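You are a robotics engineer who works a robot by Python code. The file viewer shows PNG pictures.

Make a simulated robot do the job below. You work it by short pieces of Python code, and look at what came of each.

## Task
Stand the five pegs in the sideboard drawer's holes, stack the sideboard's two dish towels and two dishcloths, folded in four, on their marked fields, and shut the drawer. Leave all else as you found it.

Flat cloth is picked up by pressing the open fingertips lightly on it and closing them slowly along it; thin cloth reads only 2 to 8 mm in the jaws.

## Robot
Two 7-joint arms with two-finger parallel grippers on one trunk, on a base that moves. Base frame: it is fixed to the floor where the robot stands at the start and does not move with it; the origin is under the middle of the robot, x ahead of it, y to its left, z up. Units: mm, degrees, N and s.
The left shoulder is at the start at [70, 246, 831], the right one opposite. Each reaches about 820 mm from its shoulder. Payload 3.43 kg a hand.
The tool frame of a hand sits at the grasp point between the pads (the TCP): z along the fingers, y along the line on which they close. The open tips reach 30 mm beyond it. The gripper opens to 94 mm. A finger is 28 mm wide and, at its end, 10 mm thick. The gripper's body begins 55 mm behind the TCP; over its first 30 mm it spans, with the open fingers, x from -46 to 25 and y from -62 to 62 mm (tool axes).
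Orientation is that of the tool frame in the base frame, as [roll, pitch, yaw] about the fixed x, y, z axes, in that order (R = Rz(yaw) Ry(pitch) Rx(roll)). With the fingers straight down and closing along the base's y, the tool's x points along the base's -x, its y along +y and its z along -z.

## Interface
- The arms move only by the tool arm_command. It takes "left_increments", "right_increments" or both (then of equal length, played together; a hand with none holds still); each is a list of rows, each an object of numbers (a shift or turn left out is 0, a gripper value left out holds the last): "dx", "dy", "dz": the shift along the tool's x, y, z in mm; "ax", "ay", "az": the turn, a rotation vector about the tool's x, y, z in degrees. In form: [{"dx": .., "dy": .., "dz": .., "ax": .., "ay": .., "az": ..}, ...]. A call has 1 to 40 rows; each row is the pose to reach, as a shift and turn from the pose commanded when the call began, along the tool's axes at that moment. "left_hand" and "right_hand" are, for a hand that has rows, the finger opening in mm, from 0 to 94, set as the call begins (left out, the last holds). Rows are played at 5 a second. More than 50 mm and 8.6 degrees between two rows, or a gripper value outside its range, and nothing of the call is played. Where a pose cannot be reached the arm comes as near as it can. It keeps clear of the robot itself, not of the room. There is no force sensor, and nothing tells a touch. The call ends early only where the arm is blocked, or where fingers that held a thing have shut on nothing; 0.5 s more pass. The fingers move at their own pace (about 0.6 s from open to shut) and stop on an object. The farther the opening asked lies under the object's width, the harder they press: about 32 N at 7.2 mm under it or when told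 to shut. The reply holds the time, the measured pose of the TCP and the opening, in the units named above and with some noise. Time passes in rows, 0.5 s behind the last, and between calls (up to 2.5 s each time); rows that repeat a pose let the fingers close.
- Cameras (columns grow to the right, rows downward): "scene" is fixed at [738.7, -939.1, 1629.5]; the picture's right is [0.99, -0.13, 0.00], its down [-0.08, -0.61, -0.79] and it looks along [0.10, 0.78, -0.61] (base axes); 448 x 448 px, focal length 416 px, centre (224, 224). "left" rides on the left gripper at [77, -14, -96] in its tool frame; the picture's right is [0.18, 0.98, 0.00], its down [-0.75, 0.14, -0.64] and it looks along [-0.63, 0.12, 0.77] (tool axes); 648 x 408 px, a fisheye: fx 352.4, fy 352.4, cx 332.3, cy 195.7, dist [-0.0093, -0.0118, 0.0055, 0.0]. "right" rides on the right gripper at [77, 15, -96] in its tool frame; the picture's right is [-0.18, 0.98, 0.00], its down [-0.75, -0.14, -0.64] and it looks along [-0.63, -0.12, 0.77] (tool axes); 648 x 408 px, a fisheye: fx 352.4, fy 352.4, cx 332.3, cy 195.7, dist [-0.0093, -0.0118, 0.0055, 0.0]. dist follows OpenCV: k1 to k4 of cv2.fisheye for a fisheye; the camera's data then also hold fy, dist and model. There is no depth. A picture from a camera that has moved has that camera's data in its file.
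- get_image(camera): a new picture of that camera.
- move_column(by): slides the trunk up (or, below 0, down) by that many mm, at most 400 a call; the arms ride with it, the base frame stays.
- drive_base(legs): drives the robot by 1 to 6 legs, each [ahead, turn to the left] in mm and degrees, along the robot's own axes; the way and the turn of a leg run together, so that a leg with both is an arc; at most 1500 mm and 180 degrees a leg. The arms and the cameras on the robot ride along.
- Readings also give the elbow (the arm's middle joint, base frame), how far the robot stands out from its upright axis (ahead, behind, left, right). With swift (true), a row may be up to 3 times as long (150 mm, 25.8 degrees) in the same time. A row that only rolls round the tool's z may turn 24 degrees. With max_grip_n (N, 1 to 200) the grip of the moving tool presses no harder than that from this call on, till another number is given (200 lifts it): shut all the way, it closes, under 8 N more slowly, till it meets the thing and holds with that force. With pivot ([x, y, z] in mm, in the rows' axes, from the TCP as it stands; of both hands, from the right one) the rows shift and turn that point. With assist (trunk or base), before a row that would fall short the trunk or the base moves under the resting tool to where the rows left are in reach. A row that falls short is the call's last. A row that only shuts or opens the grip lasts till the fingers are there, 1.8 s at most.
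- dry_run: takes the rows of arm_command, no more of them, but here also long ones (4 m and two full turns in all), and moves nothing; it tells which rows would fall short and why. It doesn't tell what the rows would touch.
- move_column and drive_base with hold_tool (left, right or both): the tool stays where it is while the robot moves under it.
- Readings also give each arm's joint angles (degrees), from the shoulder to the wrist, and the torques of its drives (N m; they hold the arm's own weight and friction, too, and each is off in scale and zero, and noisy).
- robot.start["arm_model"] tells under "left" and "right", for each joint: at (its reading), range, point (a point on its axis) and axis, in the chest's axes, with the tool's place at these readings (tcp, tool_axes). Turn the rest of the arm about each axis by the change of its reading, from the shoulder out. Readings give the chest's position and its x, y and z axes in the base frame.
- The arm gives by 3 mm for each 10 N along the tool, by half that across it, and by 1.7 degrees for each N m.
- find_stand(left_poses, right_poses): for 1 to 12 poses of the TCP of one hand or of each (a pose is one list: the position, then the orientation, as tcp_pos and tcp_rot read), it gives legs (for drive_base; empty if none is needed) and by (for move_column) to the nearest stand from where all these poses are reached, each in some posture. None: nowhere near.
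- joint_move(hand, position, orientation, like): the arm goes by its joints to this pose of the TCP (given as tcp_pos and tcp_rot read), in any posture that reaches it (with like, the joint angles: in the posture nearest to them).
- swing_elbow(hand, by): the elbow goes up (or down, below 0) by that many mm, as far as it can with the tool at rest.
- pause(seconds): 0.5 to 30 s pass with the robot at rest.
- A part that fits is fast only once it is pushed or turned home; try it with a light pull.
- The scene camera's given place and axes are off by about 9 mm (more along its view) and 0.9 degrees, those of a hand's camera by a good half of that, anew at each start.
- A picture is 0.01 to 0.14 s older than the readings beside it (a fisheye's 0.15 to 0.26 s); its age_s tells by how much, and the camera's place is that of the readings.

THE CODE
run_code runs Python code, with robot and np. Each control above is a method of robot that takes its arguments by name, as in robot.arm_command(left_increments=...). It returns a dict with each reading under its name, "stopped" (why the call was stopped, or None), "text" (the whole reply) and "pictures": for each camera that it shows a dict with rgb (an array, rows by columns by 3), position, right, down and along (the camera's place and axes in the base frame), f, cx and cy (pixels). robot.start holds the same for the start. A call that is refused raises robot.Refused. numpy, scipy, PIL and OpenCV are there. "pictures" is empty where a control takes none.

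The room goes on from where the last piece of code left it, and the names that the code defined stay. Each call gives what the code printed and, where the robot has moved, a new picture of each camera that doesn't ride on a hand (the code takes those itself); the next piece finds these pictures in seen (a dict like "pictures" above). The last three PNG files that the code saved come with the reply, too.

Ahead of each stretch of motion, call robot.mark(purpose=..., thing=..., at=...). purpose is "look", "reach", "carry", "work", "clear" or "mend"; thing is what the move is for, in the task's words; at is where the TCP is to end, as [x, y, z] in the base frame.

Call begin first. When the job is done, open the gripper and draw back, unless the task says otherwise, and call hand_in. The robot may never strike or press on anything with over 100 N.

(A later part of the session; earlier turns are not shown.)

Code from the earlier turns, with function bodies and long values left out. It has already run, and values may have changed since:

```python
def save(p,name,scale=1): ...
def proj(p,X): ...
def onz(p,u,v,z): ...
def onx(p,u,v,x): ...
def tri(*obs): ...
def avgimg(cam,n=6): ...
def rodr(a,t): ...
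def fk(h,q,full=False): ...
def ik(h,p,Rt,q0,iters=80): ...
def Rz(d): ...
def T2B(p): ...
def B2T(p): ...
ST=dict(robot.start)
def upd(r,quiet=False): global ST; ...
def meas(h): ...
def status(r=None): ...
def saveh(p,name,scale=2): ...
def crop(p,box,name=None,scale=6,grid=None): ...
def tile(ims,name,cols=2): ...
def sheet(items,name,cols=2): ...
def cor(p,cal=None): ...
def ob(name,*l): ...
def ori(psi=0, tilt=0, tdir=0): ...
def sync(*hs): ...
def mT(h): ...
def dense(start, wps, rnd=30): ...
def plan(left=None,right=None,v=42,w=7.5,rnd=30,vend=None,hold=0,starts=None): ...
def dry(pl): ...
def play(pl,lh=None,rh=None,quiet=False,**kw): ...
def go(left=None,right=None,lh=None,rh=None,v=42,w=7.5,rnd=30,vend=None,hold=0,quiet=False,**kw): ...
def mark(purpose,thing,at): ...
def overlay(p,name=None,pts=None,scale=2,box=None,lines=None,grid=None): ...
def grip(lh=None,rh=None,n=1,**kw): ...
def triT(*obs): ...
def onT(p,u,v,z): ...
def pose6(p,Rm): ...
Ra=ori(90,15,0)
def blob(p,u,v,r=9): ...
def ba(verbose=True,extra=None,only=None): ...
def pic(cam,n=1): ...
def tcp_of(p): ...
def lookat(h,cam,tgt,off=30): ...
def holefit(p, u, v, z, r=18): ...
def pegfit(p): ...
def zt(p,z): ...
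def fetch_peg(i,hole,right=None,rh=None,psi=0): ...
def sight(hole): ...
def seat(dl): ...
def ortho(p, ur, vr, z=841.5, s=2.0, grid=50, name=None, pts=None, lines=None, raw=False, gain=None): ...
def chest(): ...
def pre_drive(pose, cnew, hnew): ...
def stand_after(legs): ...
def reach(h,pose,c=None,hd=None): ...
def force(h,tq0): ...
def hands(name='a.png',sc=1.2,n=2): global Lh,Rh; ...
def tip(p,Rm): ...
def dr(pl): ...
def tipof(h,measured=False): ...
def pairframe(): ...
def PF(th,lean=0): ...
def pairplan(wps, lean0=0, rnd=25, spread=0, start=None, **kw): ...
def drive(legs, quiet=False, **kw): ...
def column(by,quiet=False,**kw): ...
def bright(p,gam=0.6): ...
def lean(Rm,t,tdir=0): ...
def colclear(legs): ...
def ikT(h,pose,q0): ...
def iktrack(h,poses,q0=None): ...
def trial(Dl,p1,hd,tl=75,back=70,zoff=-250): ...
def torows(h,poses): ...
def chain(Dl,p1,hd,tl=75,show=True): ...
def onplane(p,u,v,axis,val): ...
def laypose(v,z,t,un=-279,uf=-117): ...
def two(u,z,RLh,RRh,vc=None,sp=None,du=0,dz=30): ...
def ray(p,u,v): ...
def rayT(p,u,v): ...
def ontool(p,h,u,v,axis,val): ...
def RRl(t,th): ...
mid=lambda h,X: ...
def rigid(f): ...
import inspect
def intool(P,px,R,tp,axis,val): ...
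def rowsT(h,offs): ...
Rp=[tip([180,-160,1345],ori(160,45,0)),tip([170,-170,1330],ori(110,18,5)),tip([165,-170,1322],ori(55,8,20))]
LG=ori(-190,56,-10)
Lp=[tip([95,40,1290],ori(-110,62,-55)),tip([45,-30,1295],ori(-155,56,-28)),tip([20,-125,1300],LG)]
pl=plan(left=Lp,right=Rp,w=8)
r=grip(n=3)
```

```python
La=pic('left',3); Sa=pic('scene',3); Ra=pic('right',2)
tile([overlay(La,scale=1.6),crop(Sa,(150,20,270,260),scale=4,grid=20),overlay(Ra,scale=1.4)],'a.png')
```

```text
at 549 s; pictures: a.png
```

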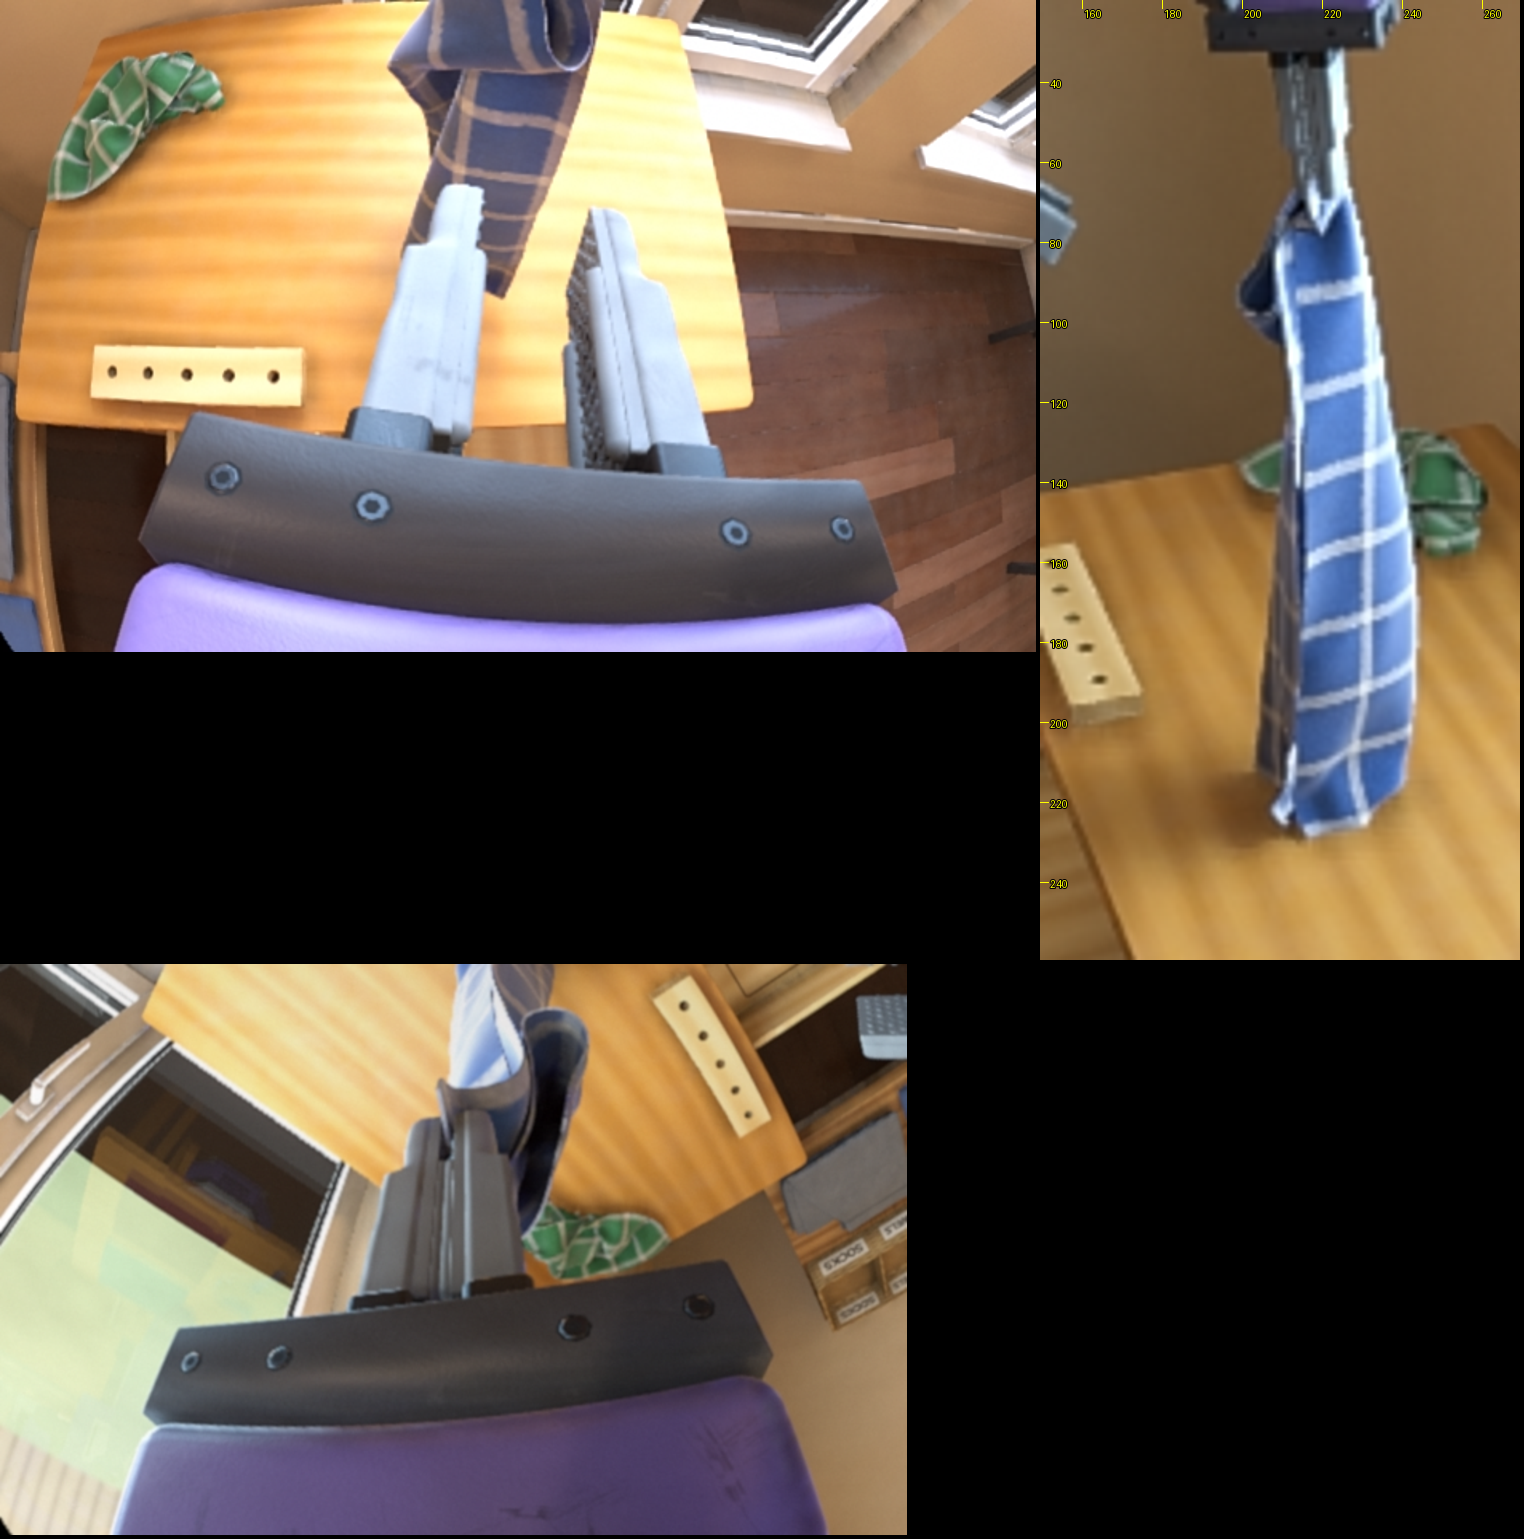

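```python
tile([crop(La,(290,0,400,80),scale=8,grid=10),crop(Ra,(300,0,440,210),scale=5,grid=10),crop(Sa,(190,55,235,115),scale=14,grid=5)],'a.png',cols=2)
```

```text
at 549 s; pictures: a.png
```

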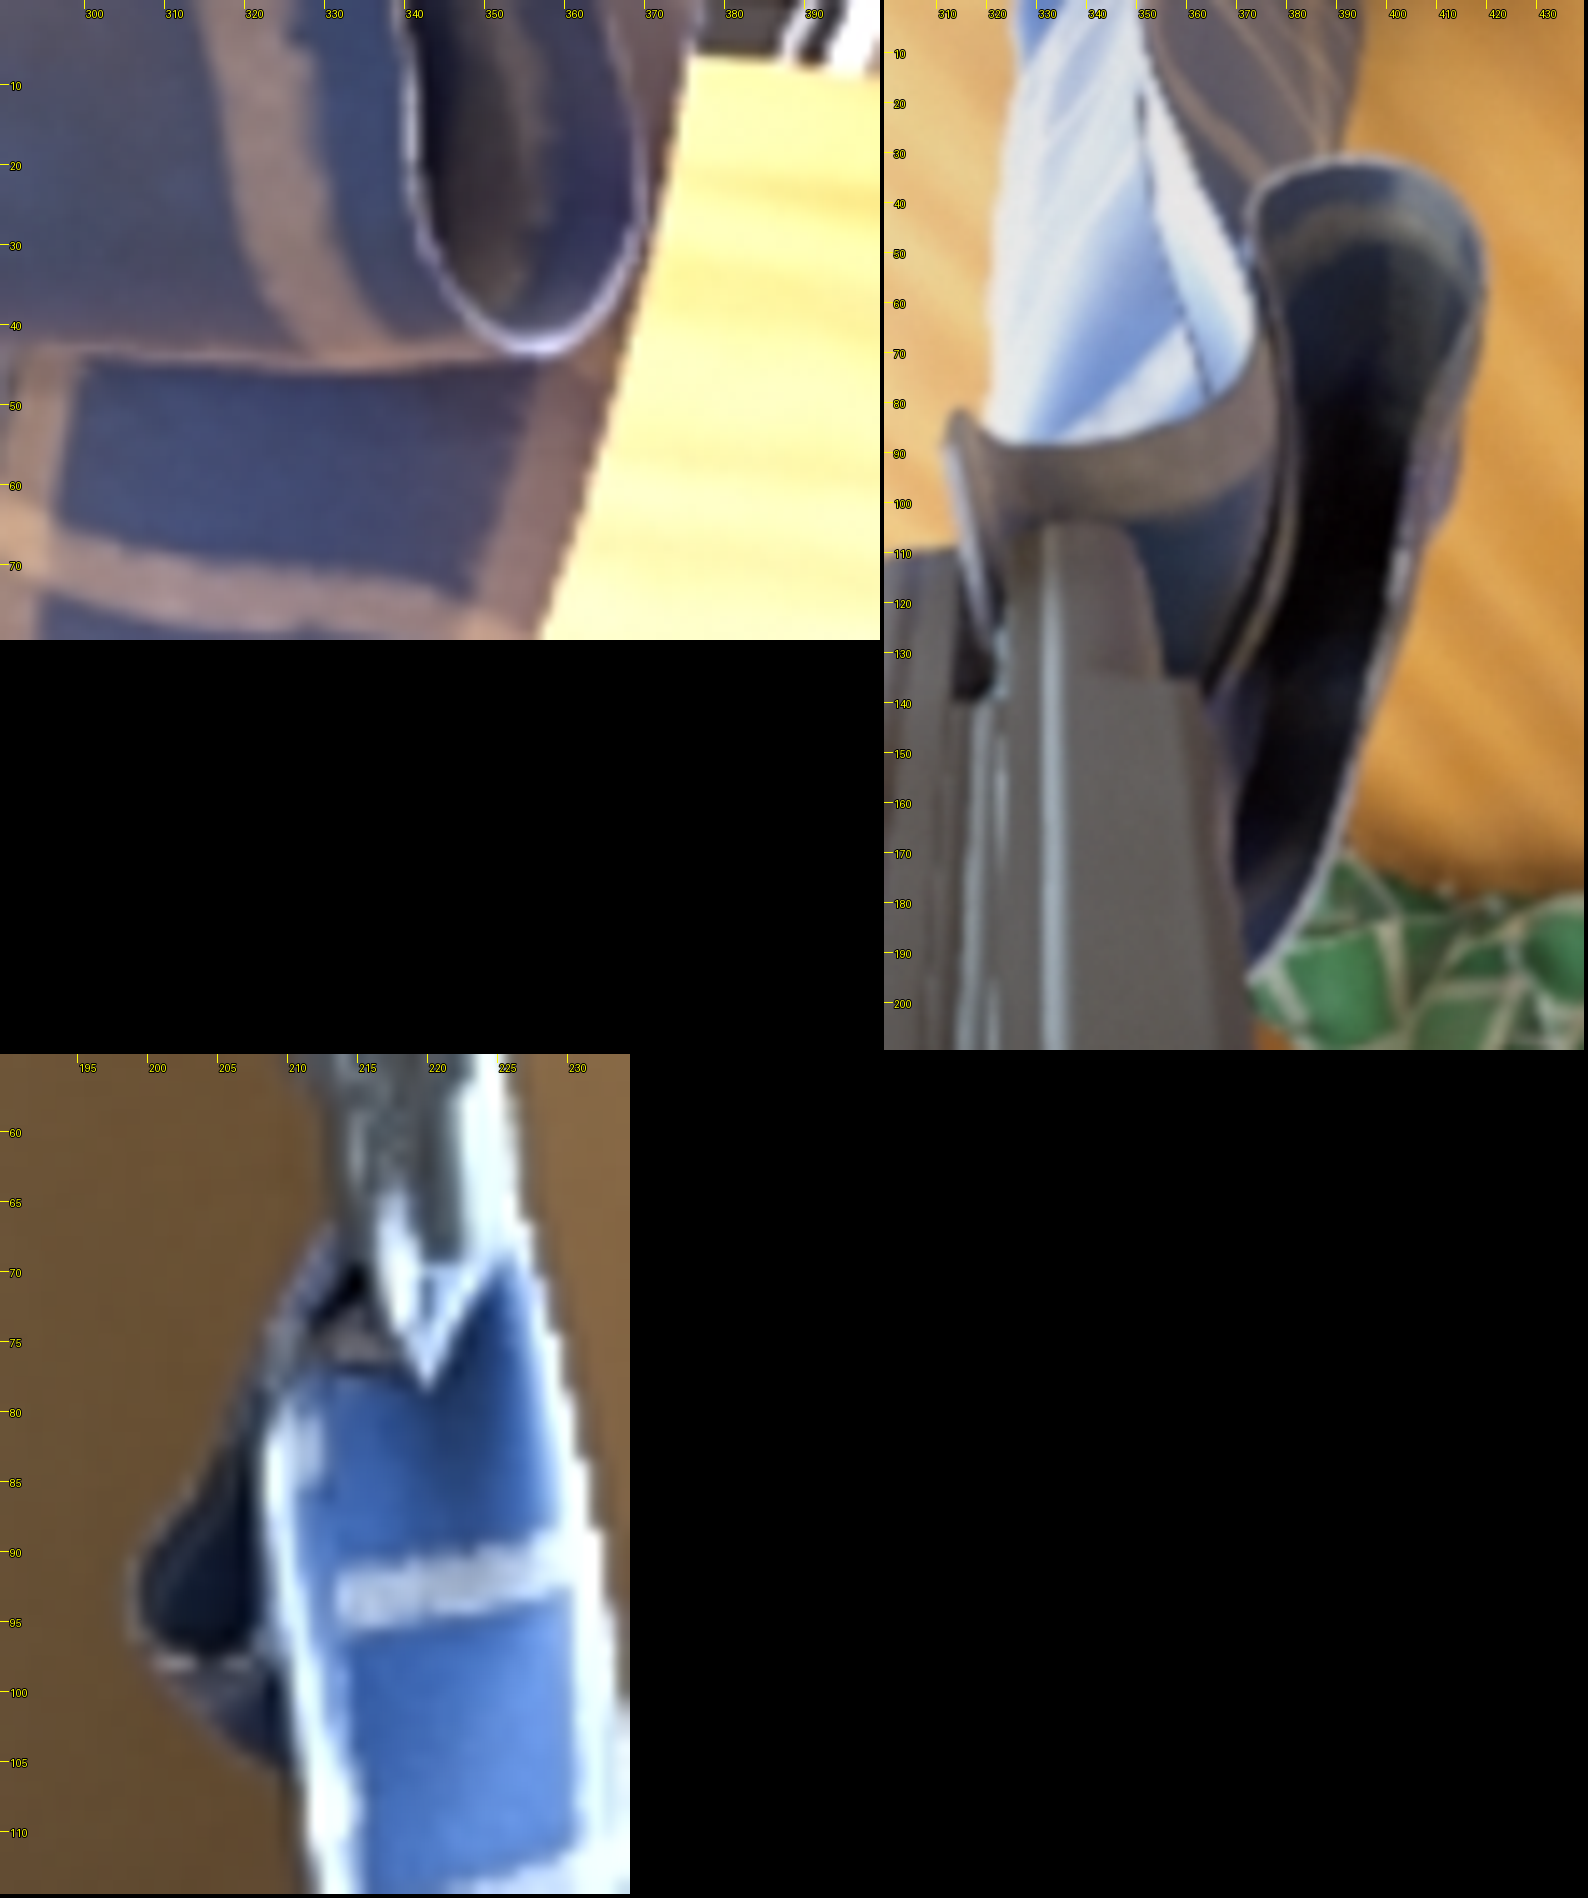

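```python
def polyrays(P,pl,n=12):
    pl=np.array(pl,float); out=[]
    for a,b in zip(pl[:-1],pl[1:]):
        for s in np.linspace(0,1,n,endpoint=False): out.append(a+(b-a)*s)
    out.append(pl[-1]); return out
def curve3(PA,ptsA,PB,polyB):
    qs=polyrays(PB,polyB); res=[]
    for a in ptsA:
        best=min((triT((PA,*a),(PB,*q))+(q,) for q in qs),key=lambda x:x[1][0])
        res.append(best[0]); print(a,np.round(best[0],1),best[1],np.round(best[2],1))
    return np.array(res)
outR=[(393,31),(410,36),(419,52),(412,72),(405,92),(402,115),(396,140),(390,168)]
print('R/L'); c1=curve3(Ra,[(373,45),(378,35)]+outR[:5],La,[(365,5),(369,20),(366,35),(356,43),(346,37),(341,25),(340,10),(339,0)])
print('R/S'); c2=curve3(Ra,outR,Sa,[(208,97.5),(203,98),(199.5,96),(199,91),(203,85),(207,77),(211,70),(213,67)])
print(tipof('right',True))
```

```text
R/L
(373, 45) [ 136.  -167.8 1261.6] [0.1, 0.1] [368.7  18.8]
(378, 35) [ 135.3 -162.5 1236. ] [0.0, 0.0] [353.5  41.5]
(393, 31) [ 123.  -165.4 1258. ] [0.4, 0.4] [366.  35.]
(410, 36) [ 115.7 -161.8 1270.2] [0.1, 0.1] [366.8  31.2]
(419, 52) [ 115.4 -158.3 1285.9] [0.1, 0.1] [367.7  15. ]
(412, 72) [ 128.2 -145.2 1272.2] [0.1, 0.1] [340.2  13.8]
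(405, 92) [ 136.1 -142.8 1279.2] [1.7, 1.7] [339.   0.]
R/S
(393, 31) [ 124.1 -163.3 1250.5] [0.2, 0.2] [202.7  97.8]
(410, 36) [ 116.4 -160.3 1266.1] [0.1, 0.1] [199.   91.4]
(419, 52) [ 119.7 -148.1 1262.5] [0.5, 0.5] [199.  91.]
(412, 72) [ 136.2 -127.6 1235.7] [0.1, 0.1] [203.  98.]
(405, 92) [ 151.  -115.9 1230.6] [0.0, 0.0] [207.2  97.6]
(402, 115) [ 144.8 -136.6 1289.5] [0.2, 0.2] [207.  77.]
(396, 140) [ 154. -131. 1298.] [0.2, 0.2] [209.7  72.3]
(390, 168) [ 164.6 -124.6 1307.4] [0.1, 0.1] [213.  67.]
[ 165.3 -170.9 1321.7]
at 549 s; pictures: none, as the robot has not moved
```

```python
R5=ori(3,30,65)
Rp=[tip([175,-155,1335],R5)]
print(iktrack('right',Rp))
Lp=[tip([45,-115,1300],ori(-182,68,-2))]
print(iktrack('left',Lp+[tip([160,-105,1280],ori(-182,68,-2))]))
pl=plan(left=Lp,right=Rp,w=8,hold=2)
if dr(pl):
    r=play(pl)
    La=pic('left',3); Sa=pic('scene',3); Ra=pic('right',2)
    tile([overlay(La,scale=1.6),crop(Sa,(150,20,270,260),scale=4,grid=20),overlay(Ra,scale=1.4)],'a.png')
```

```text
[([153, 17, 41, 78, 9, -77, 49], 0)]
[([148, 22, 79, 133, -77, -100, -38], 0), ([134, 25, 72, 120, -97, -91, -51], 0)]
12 rows: every row is in reach
left T [  18.  -114.6 1310.4] z [0.93, -0.03, -0.37] y [-0.03, -1.0, -0.0] gap 25.5 q [147, 22, 79, 132, -77, -101, -38]
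right T [ 169.2 -168.9 1361. ] z [0.21, 0.45, -0.87] y [-0.11, 0.89, 0.44] gap 2.2 q [153, 17, 41, 78, 9, -77, 49]
t 551.1 chest T [-376.8 -119.8 1253.2] hd 0.66
rows 12 err {'left': array([ 0.8, -0.6, -0.8]), 'right': array([ 0.6, -0.3,  0. ])} {'left': np.float64(0.19), 'right': np.float64(0.24)}
at 551 s; pictures: scene, a.png
```

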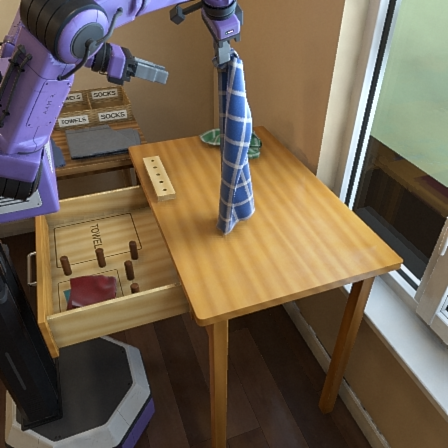

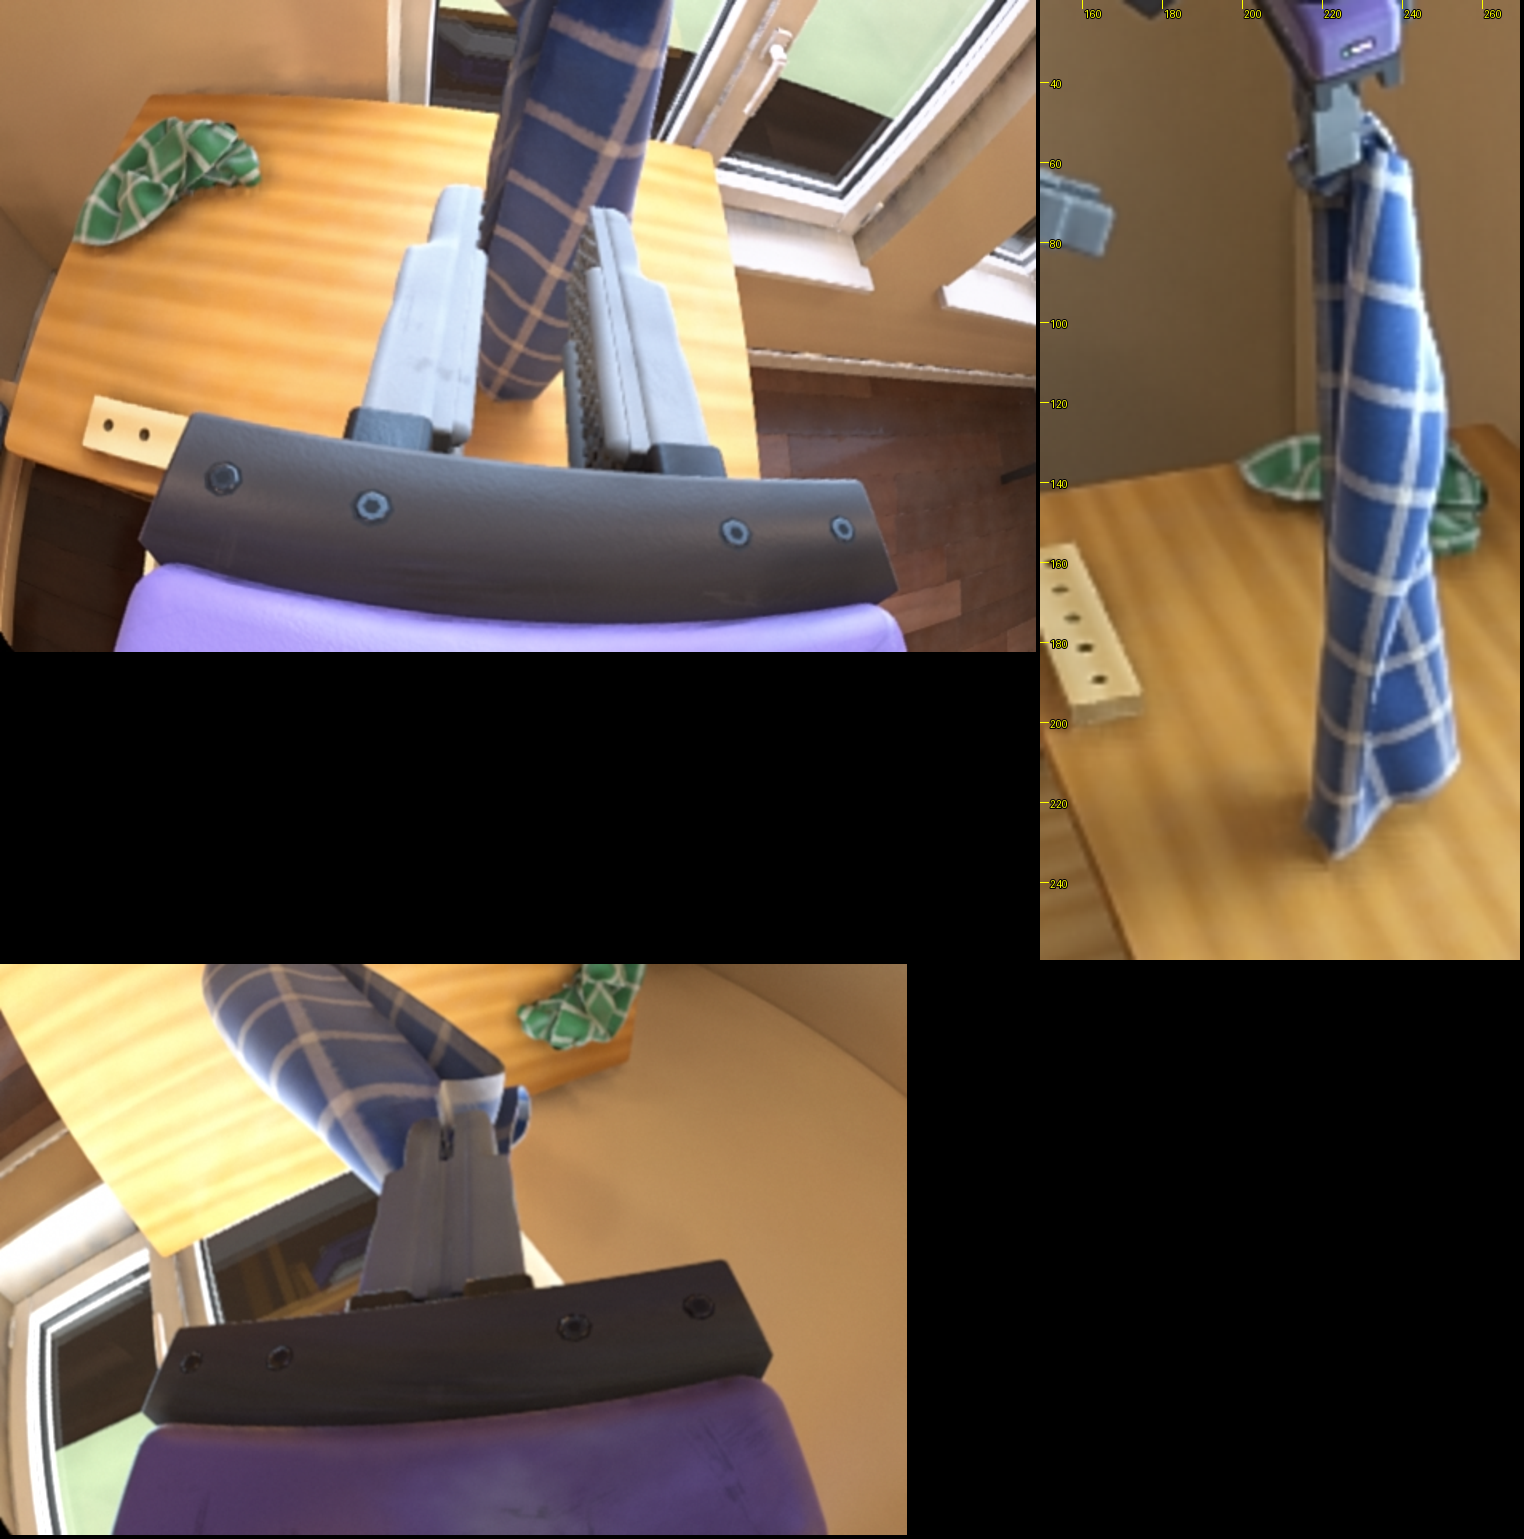

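```python
tile([crop(La,(290,0,400,60),scale=7,grid=10),crop(Ra,(300,60,400,160),scale=8,grid=10),crop(Sa,(205,35,250,85),scale=16,grid=5)],'a.png',cols=2)
```

```text
at 551 s; pictures: a.png
```

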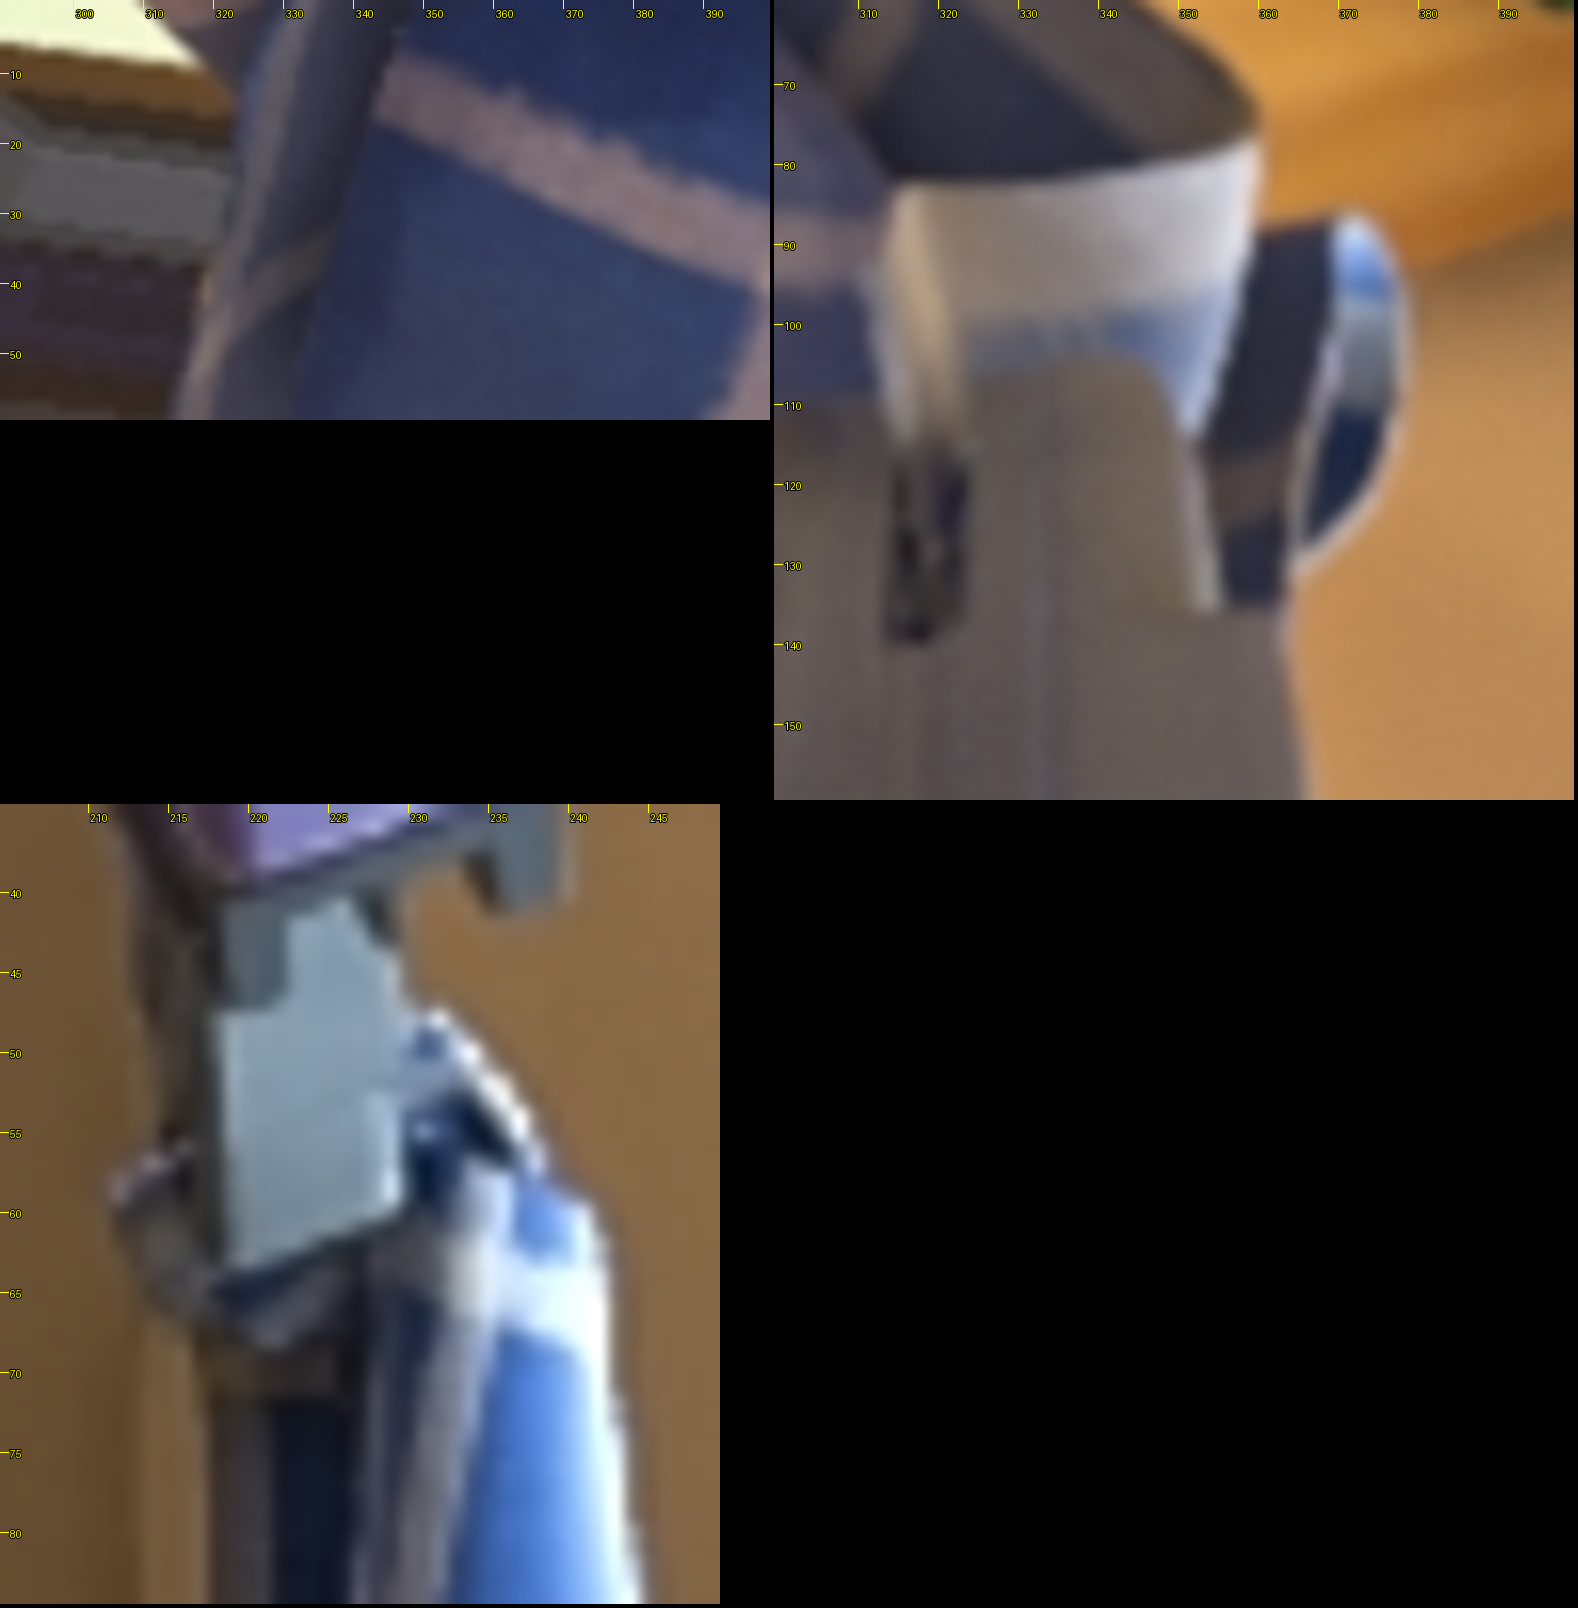

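```python
print(triT((Ra,372,87),(Sa,231.5,47.5)))
c=curve3(Ra,[(372,87),(377,96),(378,108),(374,122),(365,131)],Sa,[(226,46),(231.5,47.5),(235,51),(238,57)])
print('bulge?',[np.round(onplane(La,322,11,0,u),0) for u in (190,210,230,250,270)])
print(tipof('right',True))
overlay(Sa,'a.png',scale=3)
```

```text
(array([ 189.7, -126.3, 1335.7]), [24.6, 24.6])
(372, 87) [ 177.3 -132.5 1344.1] [20.3, 20.3] [226.  46.]
(377, 96) [ 181.  -129.2 1343.7] [18.0, 18.0] [226.  46.]
(378, 108) [ 183.9 -129.2 1344.6] [15.3, 15.3] [226.  46.]
(374, 122) [ 185.2 -133.3 1346.9] [12.4, 12.4] [226.  46.]
(365, 131) [ 183.8 -140.1 1349.5] [11.0, 11.0] [226.  46.]
bulge? [array([ 190., -110., 1275.]), array([ 210., -110., 1263.]), array([ 230., -111., 1250.]), array([ 250., -112., 1237.]), array([ 270., -113., 1225.])]
[ 175.7 -155.3 1335. ]
at 551 s; pictures: a.png
```

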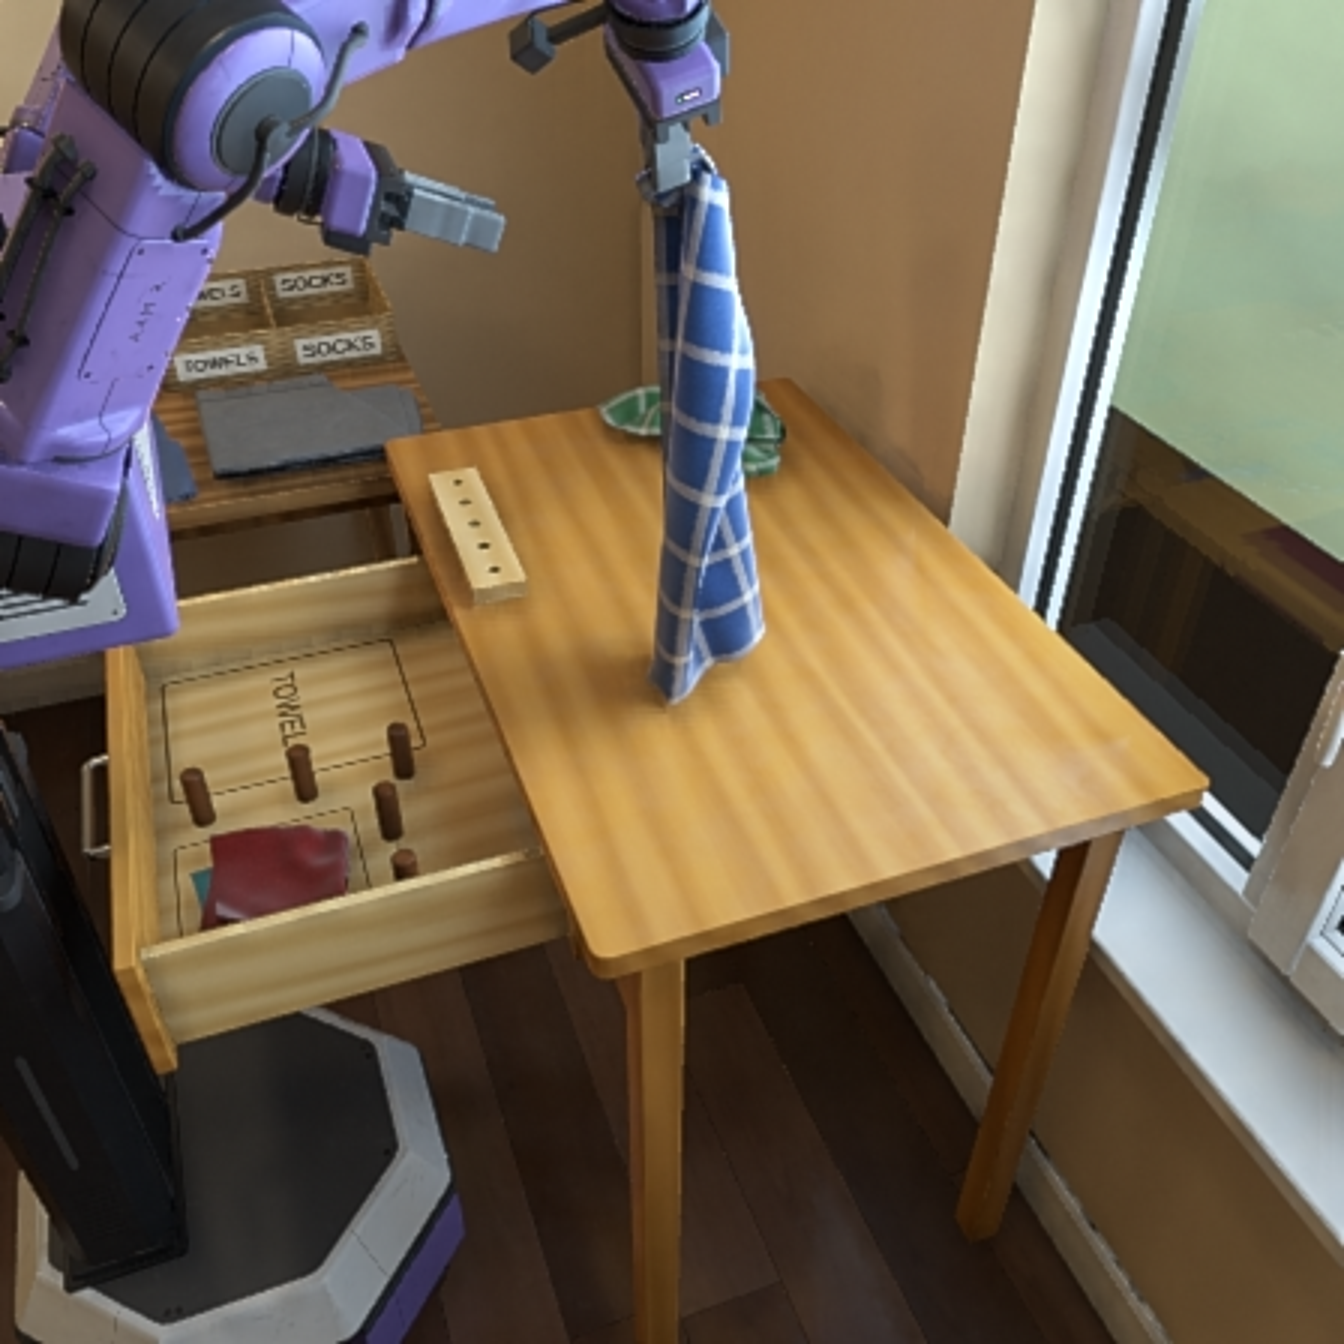

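```python
for px in ((372,87),(378,108),(366,130),(359,89)):
    o,d=rayT(Ra,*px); print(px,[np.round(o+s*d) for s in (180,200,220,240)])
print('pin',[np.round(onplane(Sa,237,58,1,v)) for v in (-160,-145,-130)])
print('top',[np.round(onplane(Sa,231.5,47.5,1,v)) for v in (-140,-120,-100,-80)])
print(o)
```

```text
(372, 87) [array([ 172., -121., 1319.]), array([ 183., -111., 1305.]), array([ 195., -102., 1291.]), array([ 206.,  -93., 1278.])]
(378, 108) [array([ 181., -121., 1326.]), array([ 193., -112., 1313.]), array([ 205., -104., 1300.]), array([ 218.,  -95., 1287.])]
(366, 130) [array([ 189., -130., 1329.]), array([ 203., -123., 1316.]), array([ 216., -115., 1303.]), array([ 229., -107., 1291.])]
(359, 89) [array([ 173., -126., 1316.]), array([ 184., -118., 1302.]), array([ 196., -109., 1288.]), array([ 207., -101., 1274.])]
pin [array([ 212., -160., 1333.]), array([ 218., -145., 1329.]), array([ 224., -130., 1324.])]
top [array([ 206., -140., 1352.]), array([ 214., -120., 1347.]), array([ 222., -100., 1341.]), array([ 229.,  -80., 1335.])]
[  70.  -202.3 1442.6]
at 551 s; pictures: none, as the robot has not moved
```

```python
for t in (55,68):
  for h in (-45,-60,-75):
    Rm=ori(h-180,t,h); z=Rm[:,2]
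    g=np.array([215,-108,1275.])
    print(t,h,iktrack('left',[tip([70,-60,1325],ori(h/2-180,t,h/2)),tip(g-90*z,Rm),tip(g,Rm)]))
```

```text
55 -45 [([133, 51, 90, 131, -73, -83, -90], 0), ([116, 52, 95, 111, -66, -64, -142], 0), ([110, 41, 91, 103, -77, -56, -141], 0)]
55 -60 [([130, 55, 91, 131, -72, -76, -102], 0), ([108, 52, 100, 101, -48, -67, -170], 0), ([103, 41, 97, 95, -58, -58, -170], 0)]
55 -75 [([127, 58, 93, 130, -69, -70, -115], 0), ([78, 31, 145, 85, -49, -106, -170], 3), ([71, 21, 145, 85, -63, -102, -170], 8)]
68 -45 [([134, 55, 86, 141, -93, -76, -81], 0), ([119, 62, 84, 123, -85, -41, -140], 0), ([113, 47, 81, 111, -98, -34, -133], 0)]
68 -60 [([130, 60, 87, 141, -94, -66, -94], 0), ([71, 53, 136, 111, -65, -64, -170], 0), ([72, 39, 129, 102, -77, -60, -169], 0)]
68 -75 [([128, 65, 88, 140, -91, -57, -109], 0), ([71, 39, 145, 95, -53, -90, -170], 37), ([66, 26, 145, 94, -69, -86, -170], 33)]
at 551 s; pictures: none, as the robot has not moved
```

```python
LG=ori(-50-180,58,-50); g=np.array([208,-100,1290.])
Lp=[tip([65,-55,1325],ori(-205,63,-25)),tip(g-115*LG[:,2],LG)]
pl=plan(left=Lp,w=8)
if dr(pl):
    mark('mend','blue towel',list(g-115*LG[:,2]))
    r=play(pl)
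    Lb=pic('left',3); Sb=pic('scene',2); Rb=pic('right',2)
    overlay(Lb,'a.png',scale=2.2)
```

```text
9 rows: every row is in reach
left T [ 129.6   -6.2 1366.5] z [0.55, -0.65, -0.53] y [-0.76, -0.65, 0.0] gap 25.5 q [119, 60, 94, 112, -56, -62, -154]
right T [ 169.6 -168.9 1360.8] z [0.21, 0.45, -0.87] y [-0.11, 0.89, 0.44] gap 2.2 q [153, 17, 41, 78, 9, -77, 49]
t 556.0 chest T [-376.6 -119.7 1252.9] hd 0.66
rows 9 err {'left': array([ 0.7, -0.4, -0.3])} {'left': np.float64(0.4)}
at 556 s; pictures: scene, a.png
```

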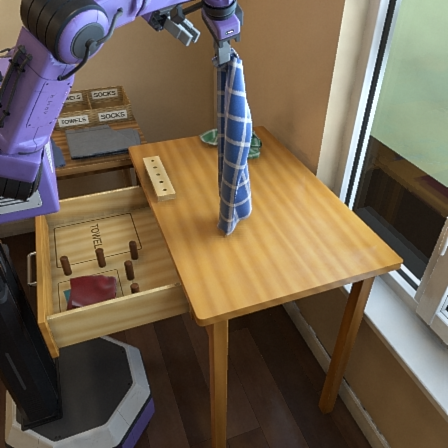

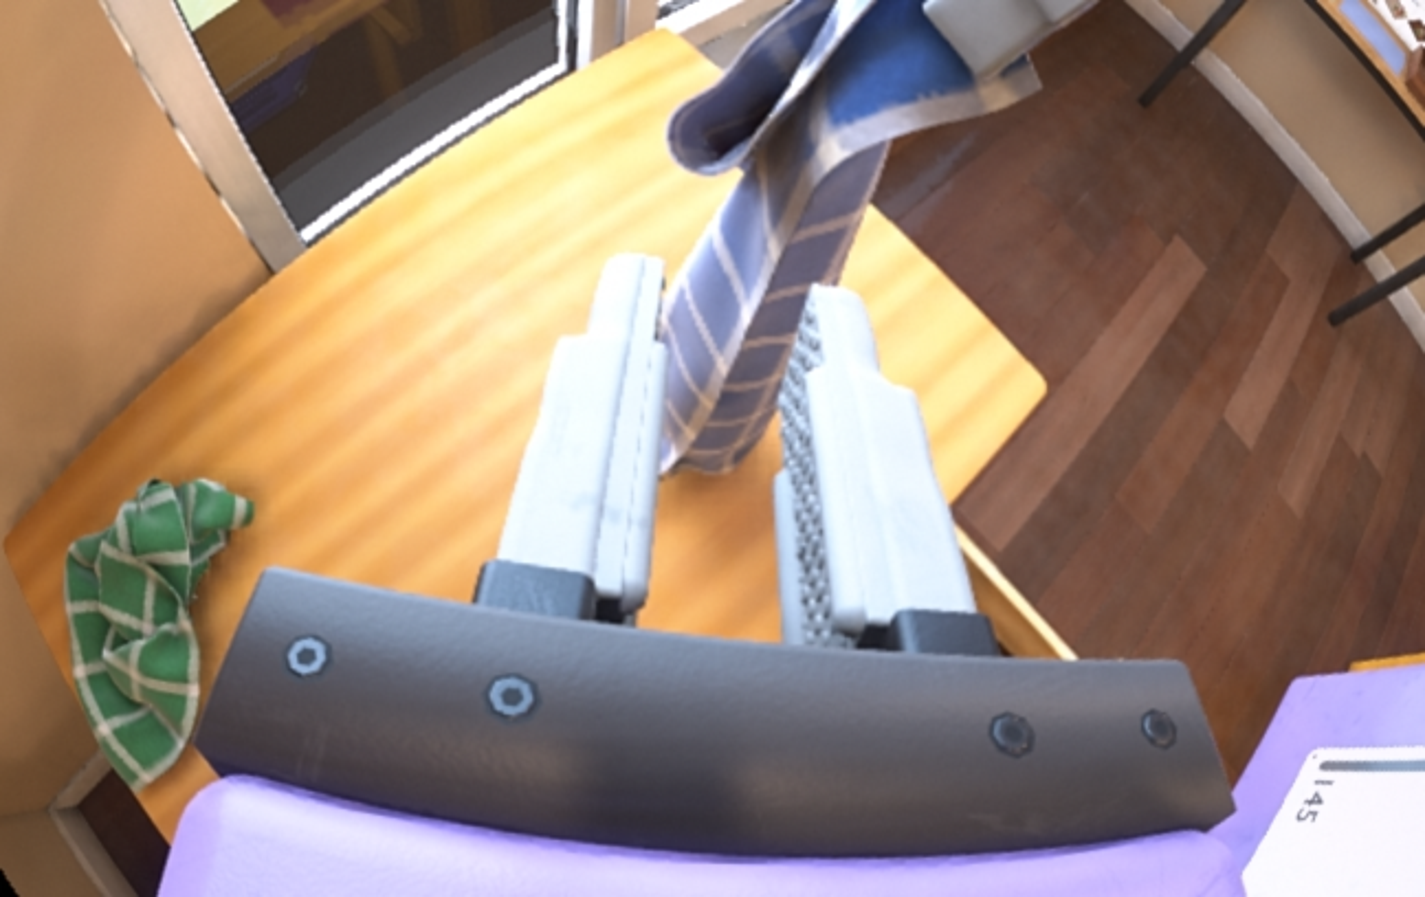

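```python
tile([crop(Lb,(290,0,420,100),scale=8,grid=10),crop(Rb,(320,60,400,160),scale=8,grid=10)],'a.png',cols=2)
```

```text
at 556 s; pictures: a.png
```

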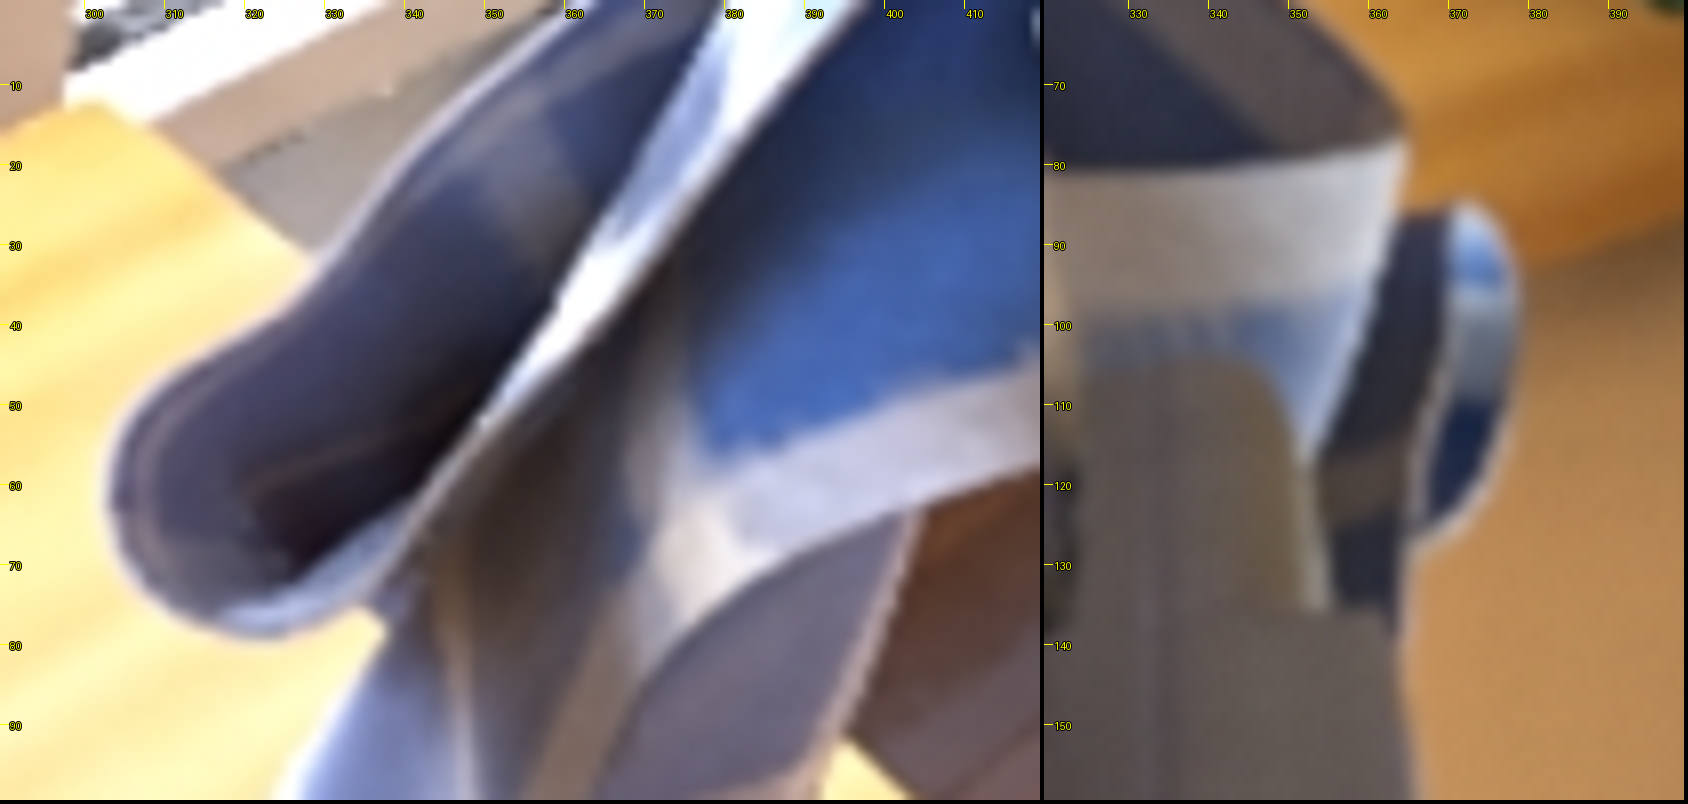

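```python
outL=[(322,78),(312,75),(304,66),(304,55),(311,46),(324,39),(332,30),(341,19),(352,8),(361,1)]
print('outer');co=curve3(Lb,outL,Rb,[(370,87),(372,85),(377,91),(378.5,100),(377,113),(373,123),(366,128),(355,135),(345,145),(335,155)])
print('inner');ci=curve3(Lb,[(334,74),(341,65),(350,52),(362,42),(375,26)],Rb,[(372,85),(370,87),(370,100),(367,112),(365,127),(364,140),(362,160)])
for px in [(322,78),(312,75),(304,60),(311,46),(324,39),(341,19)]:
    o,d=rayT(Lb,*px); print(px,[np.round(proj(Rb,T2B(o+s*d))-[4,3]).tolist() for s in (220,240,260,280)])
```

```text
outer
(322, 78) [ 205.6  -92.8 1280.6] [0.1, 0.1] [374.9  88.5]
(312, 75) [ 212.7  -89.7 1279.4] [0.0, 0.0] [377.6  94.8]
(304, 66) [ 222.   -90.2 1280.5] [0.0, 0.0] [377.8 106.5]
(304, 55) [ 227.9  -94.9 1284.2] [0.0, 0.0] [375. 118.]
(311, 46) [ 229.5 -102.7 1287.7] [0.0, 0.0] [368.3 126.3]
(324, 39) [ 225.8 -111.5 1292.8] [0.1, 0.1] [361.4 130.9]
(332, 30) [ 228.4 -121.9 1294.3] [0.0, 0.0] [349.2 140.8]
(341, 19) [ 231.1 -133.3 1297.6] [0.1, 0.1] [336.7 153.3]
(352, 8) [ 226.3 -138.5 1306.6] [3.1, 3.1] [335. 155.]
(361, 1) [ 221.4 -141.5 1313.7] [5.1, 5.1] [335. 155.]
inner
(334, 74) [ 201.1  -99.5 1284.9] [0.1, 0.1] [370.   89.2]
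(341, 65) [ 200.8 -104.3 1292.3] [0.0, 0.0] [370.   96.8]
(350, 52) [ 201.6 -111.7 1301. ] [0.1, 0.1] [367.8 109. ]
(362, 42) [ 199.  -118.3 1309.8] [0.1, 0.1] [366.3 117. ]
(375, 26) [ 198.8 -126.9 1321.5] [0.0, 0.0] [364.5 133.5]
(322, 78) [[429.0, 89.0], [399.0, 90.0], [372.0, 91.0], [347.0, 92.0]]
(312, 75) [[433.0, 95.0], [404.0, 96.0], [377.0, 97.0], [353.0, 99.0]]
(304, 60) [[436.0, 112.0], [407.0, 113.0], [381.0, 115.0], [357.0, 117.0]]
(311, 46) [[433.0, 124.0], [403.0, 127.0], [376.0, 129.0], [352.0, 131.0]]
(324, 39) [[428.0, 129.0], [397.0, 132.0], [369.0, 134.0], [343.0, 137.0]]
(341, 19) [[423.0, 148.0], [390.0, 152.0], [359.0, 156.0], [332.0, 159.0]]
at 556 s; pictures: none, as the robot has not moved
```

```python
def frame(z,y):
    z=np.array(z,float);z/=np.linalg.norm(z);y=np.array(y,float);y-=z*(y@z);y/=np.linalg.norm(y)
    return np.column_stack([np.cross(y,z),y,z])
Pe=np.array([225,-118,1297.])
for y in ([-.97,0,-.24],[-.92,-.3,-.15],[-.86,-.48,-.08]):
    Rm=frame([.40,-.62,-.67],y)
    gp=Pe+20*Rm[:,2]-2*Rm[:,1]
    print(np.round(Rm[:,0],2),np.round(Rm[:,1],2),iktrack('left',[tip(gp-60*Rm[:,2],Rm),tip(gp,Rm)]))
    dr(plan(left=[tip(gp-60*Rm[:,2],Rm),tip(gp,Rm)]))
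```

```text
[-0.1 -0.8  0.6] [-0.9 -0.1 -0.4] [([80, 18, 145, 89, -69, -117, -170], 19), ([75, 11, 145, 87, -80, -116, -170], 31)]
9 rows: left hand would fall short: row 6, 7, 8, 9 (row 6: joint 3, 7 at its end (1 is at the shoulder); short by 6.0 mm and 2.0 degrees; another posture of the arm reaches the last pose; with assist the robot looks for a place from which the rows are in reach)
[ 0.1 -0.7  0.7] [-0.9 -0.4 -0.2] [([94, 32, 121, 88, -60, -90, -170], 0), ([84, 22, 129, 84, -72, -93, -170], 0)]
7 rows: every row is in reach
[ 0.3 -0.6  0.7] [-0.9 -0.5 -0.1] [([115, 37, 93, 88, -48, -71, -170], 0), ([108, 31, 94, 84, -55, -67, -170], 0)]
6 rows: every row is in reach
at 557 s; pictures: scene
```

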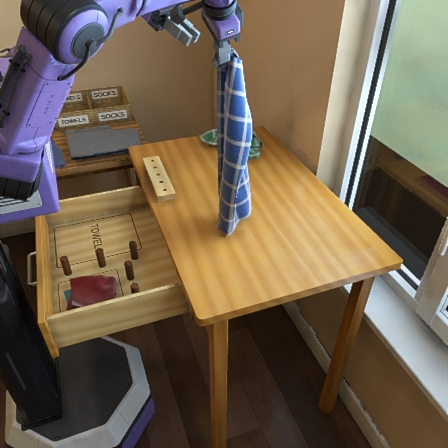

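```python
LG=frame([.40,-.62,-.67],[-.91,-.34,-.13])
gp=Pe+20*LG[:,2]-1*LG[:,1]
r=go(left=[tip(gp-70*LG[:,2],LG),tip(gp-27*LG[:,2],LG)],lh=22,v=35)
Lc_=pic('left',3); Rc=pic('right',2)
tile([crop(Lc_,(270,30,430,190),scale=6,grid=10),crop(Rc,(320,60,420,160),scale=8,grid=10)],'a.png',cols=2)
print(proj(Lc_,T2B(Pe)))
```

```text
left T [ 212.   -94.7 1321.2] z [0.4, -0.62, -0.67] y [-0.9, -0.39, -0.18] gap 21.6 q [101, 32, 107, 86, -59, -78, -172]
right T [ 169.5 -169.  1360.8] z [0.21, 0.45, -0.87] y [-0.11, 0.89, 0.44] gap 2.2 q [153, 17, 41, 78, 8, -77, 49]
t 558.6 chest T [-376.6 -119.7 1253.4] hd 0.66
rows 7 err {'left': array([ 1. , -0.1, -0.9])} {'left': np.float64(0.28)}
[335.4 137.9]
at 559 s; pictures: scene, a.png
```

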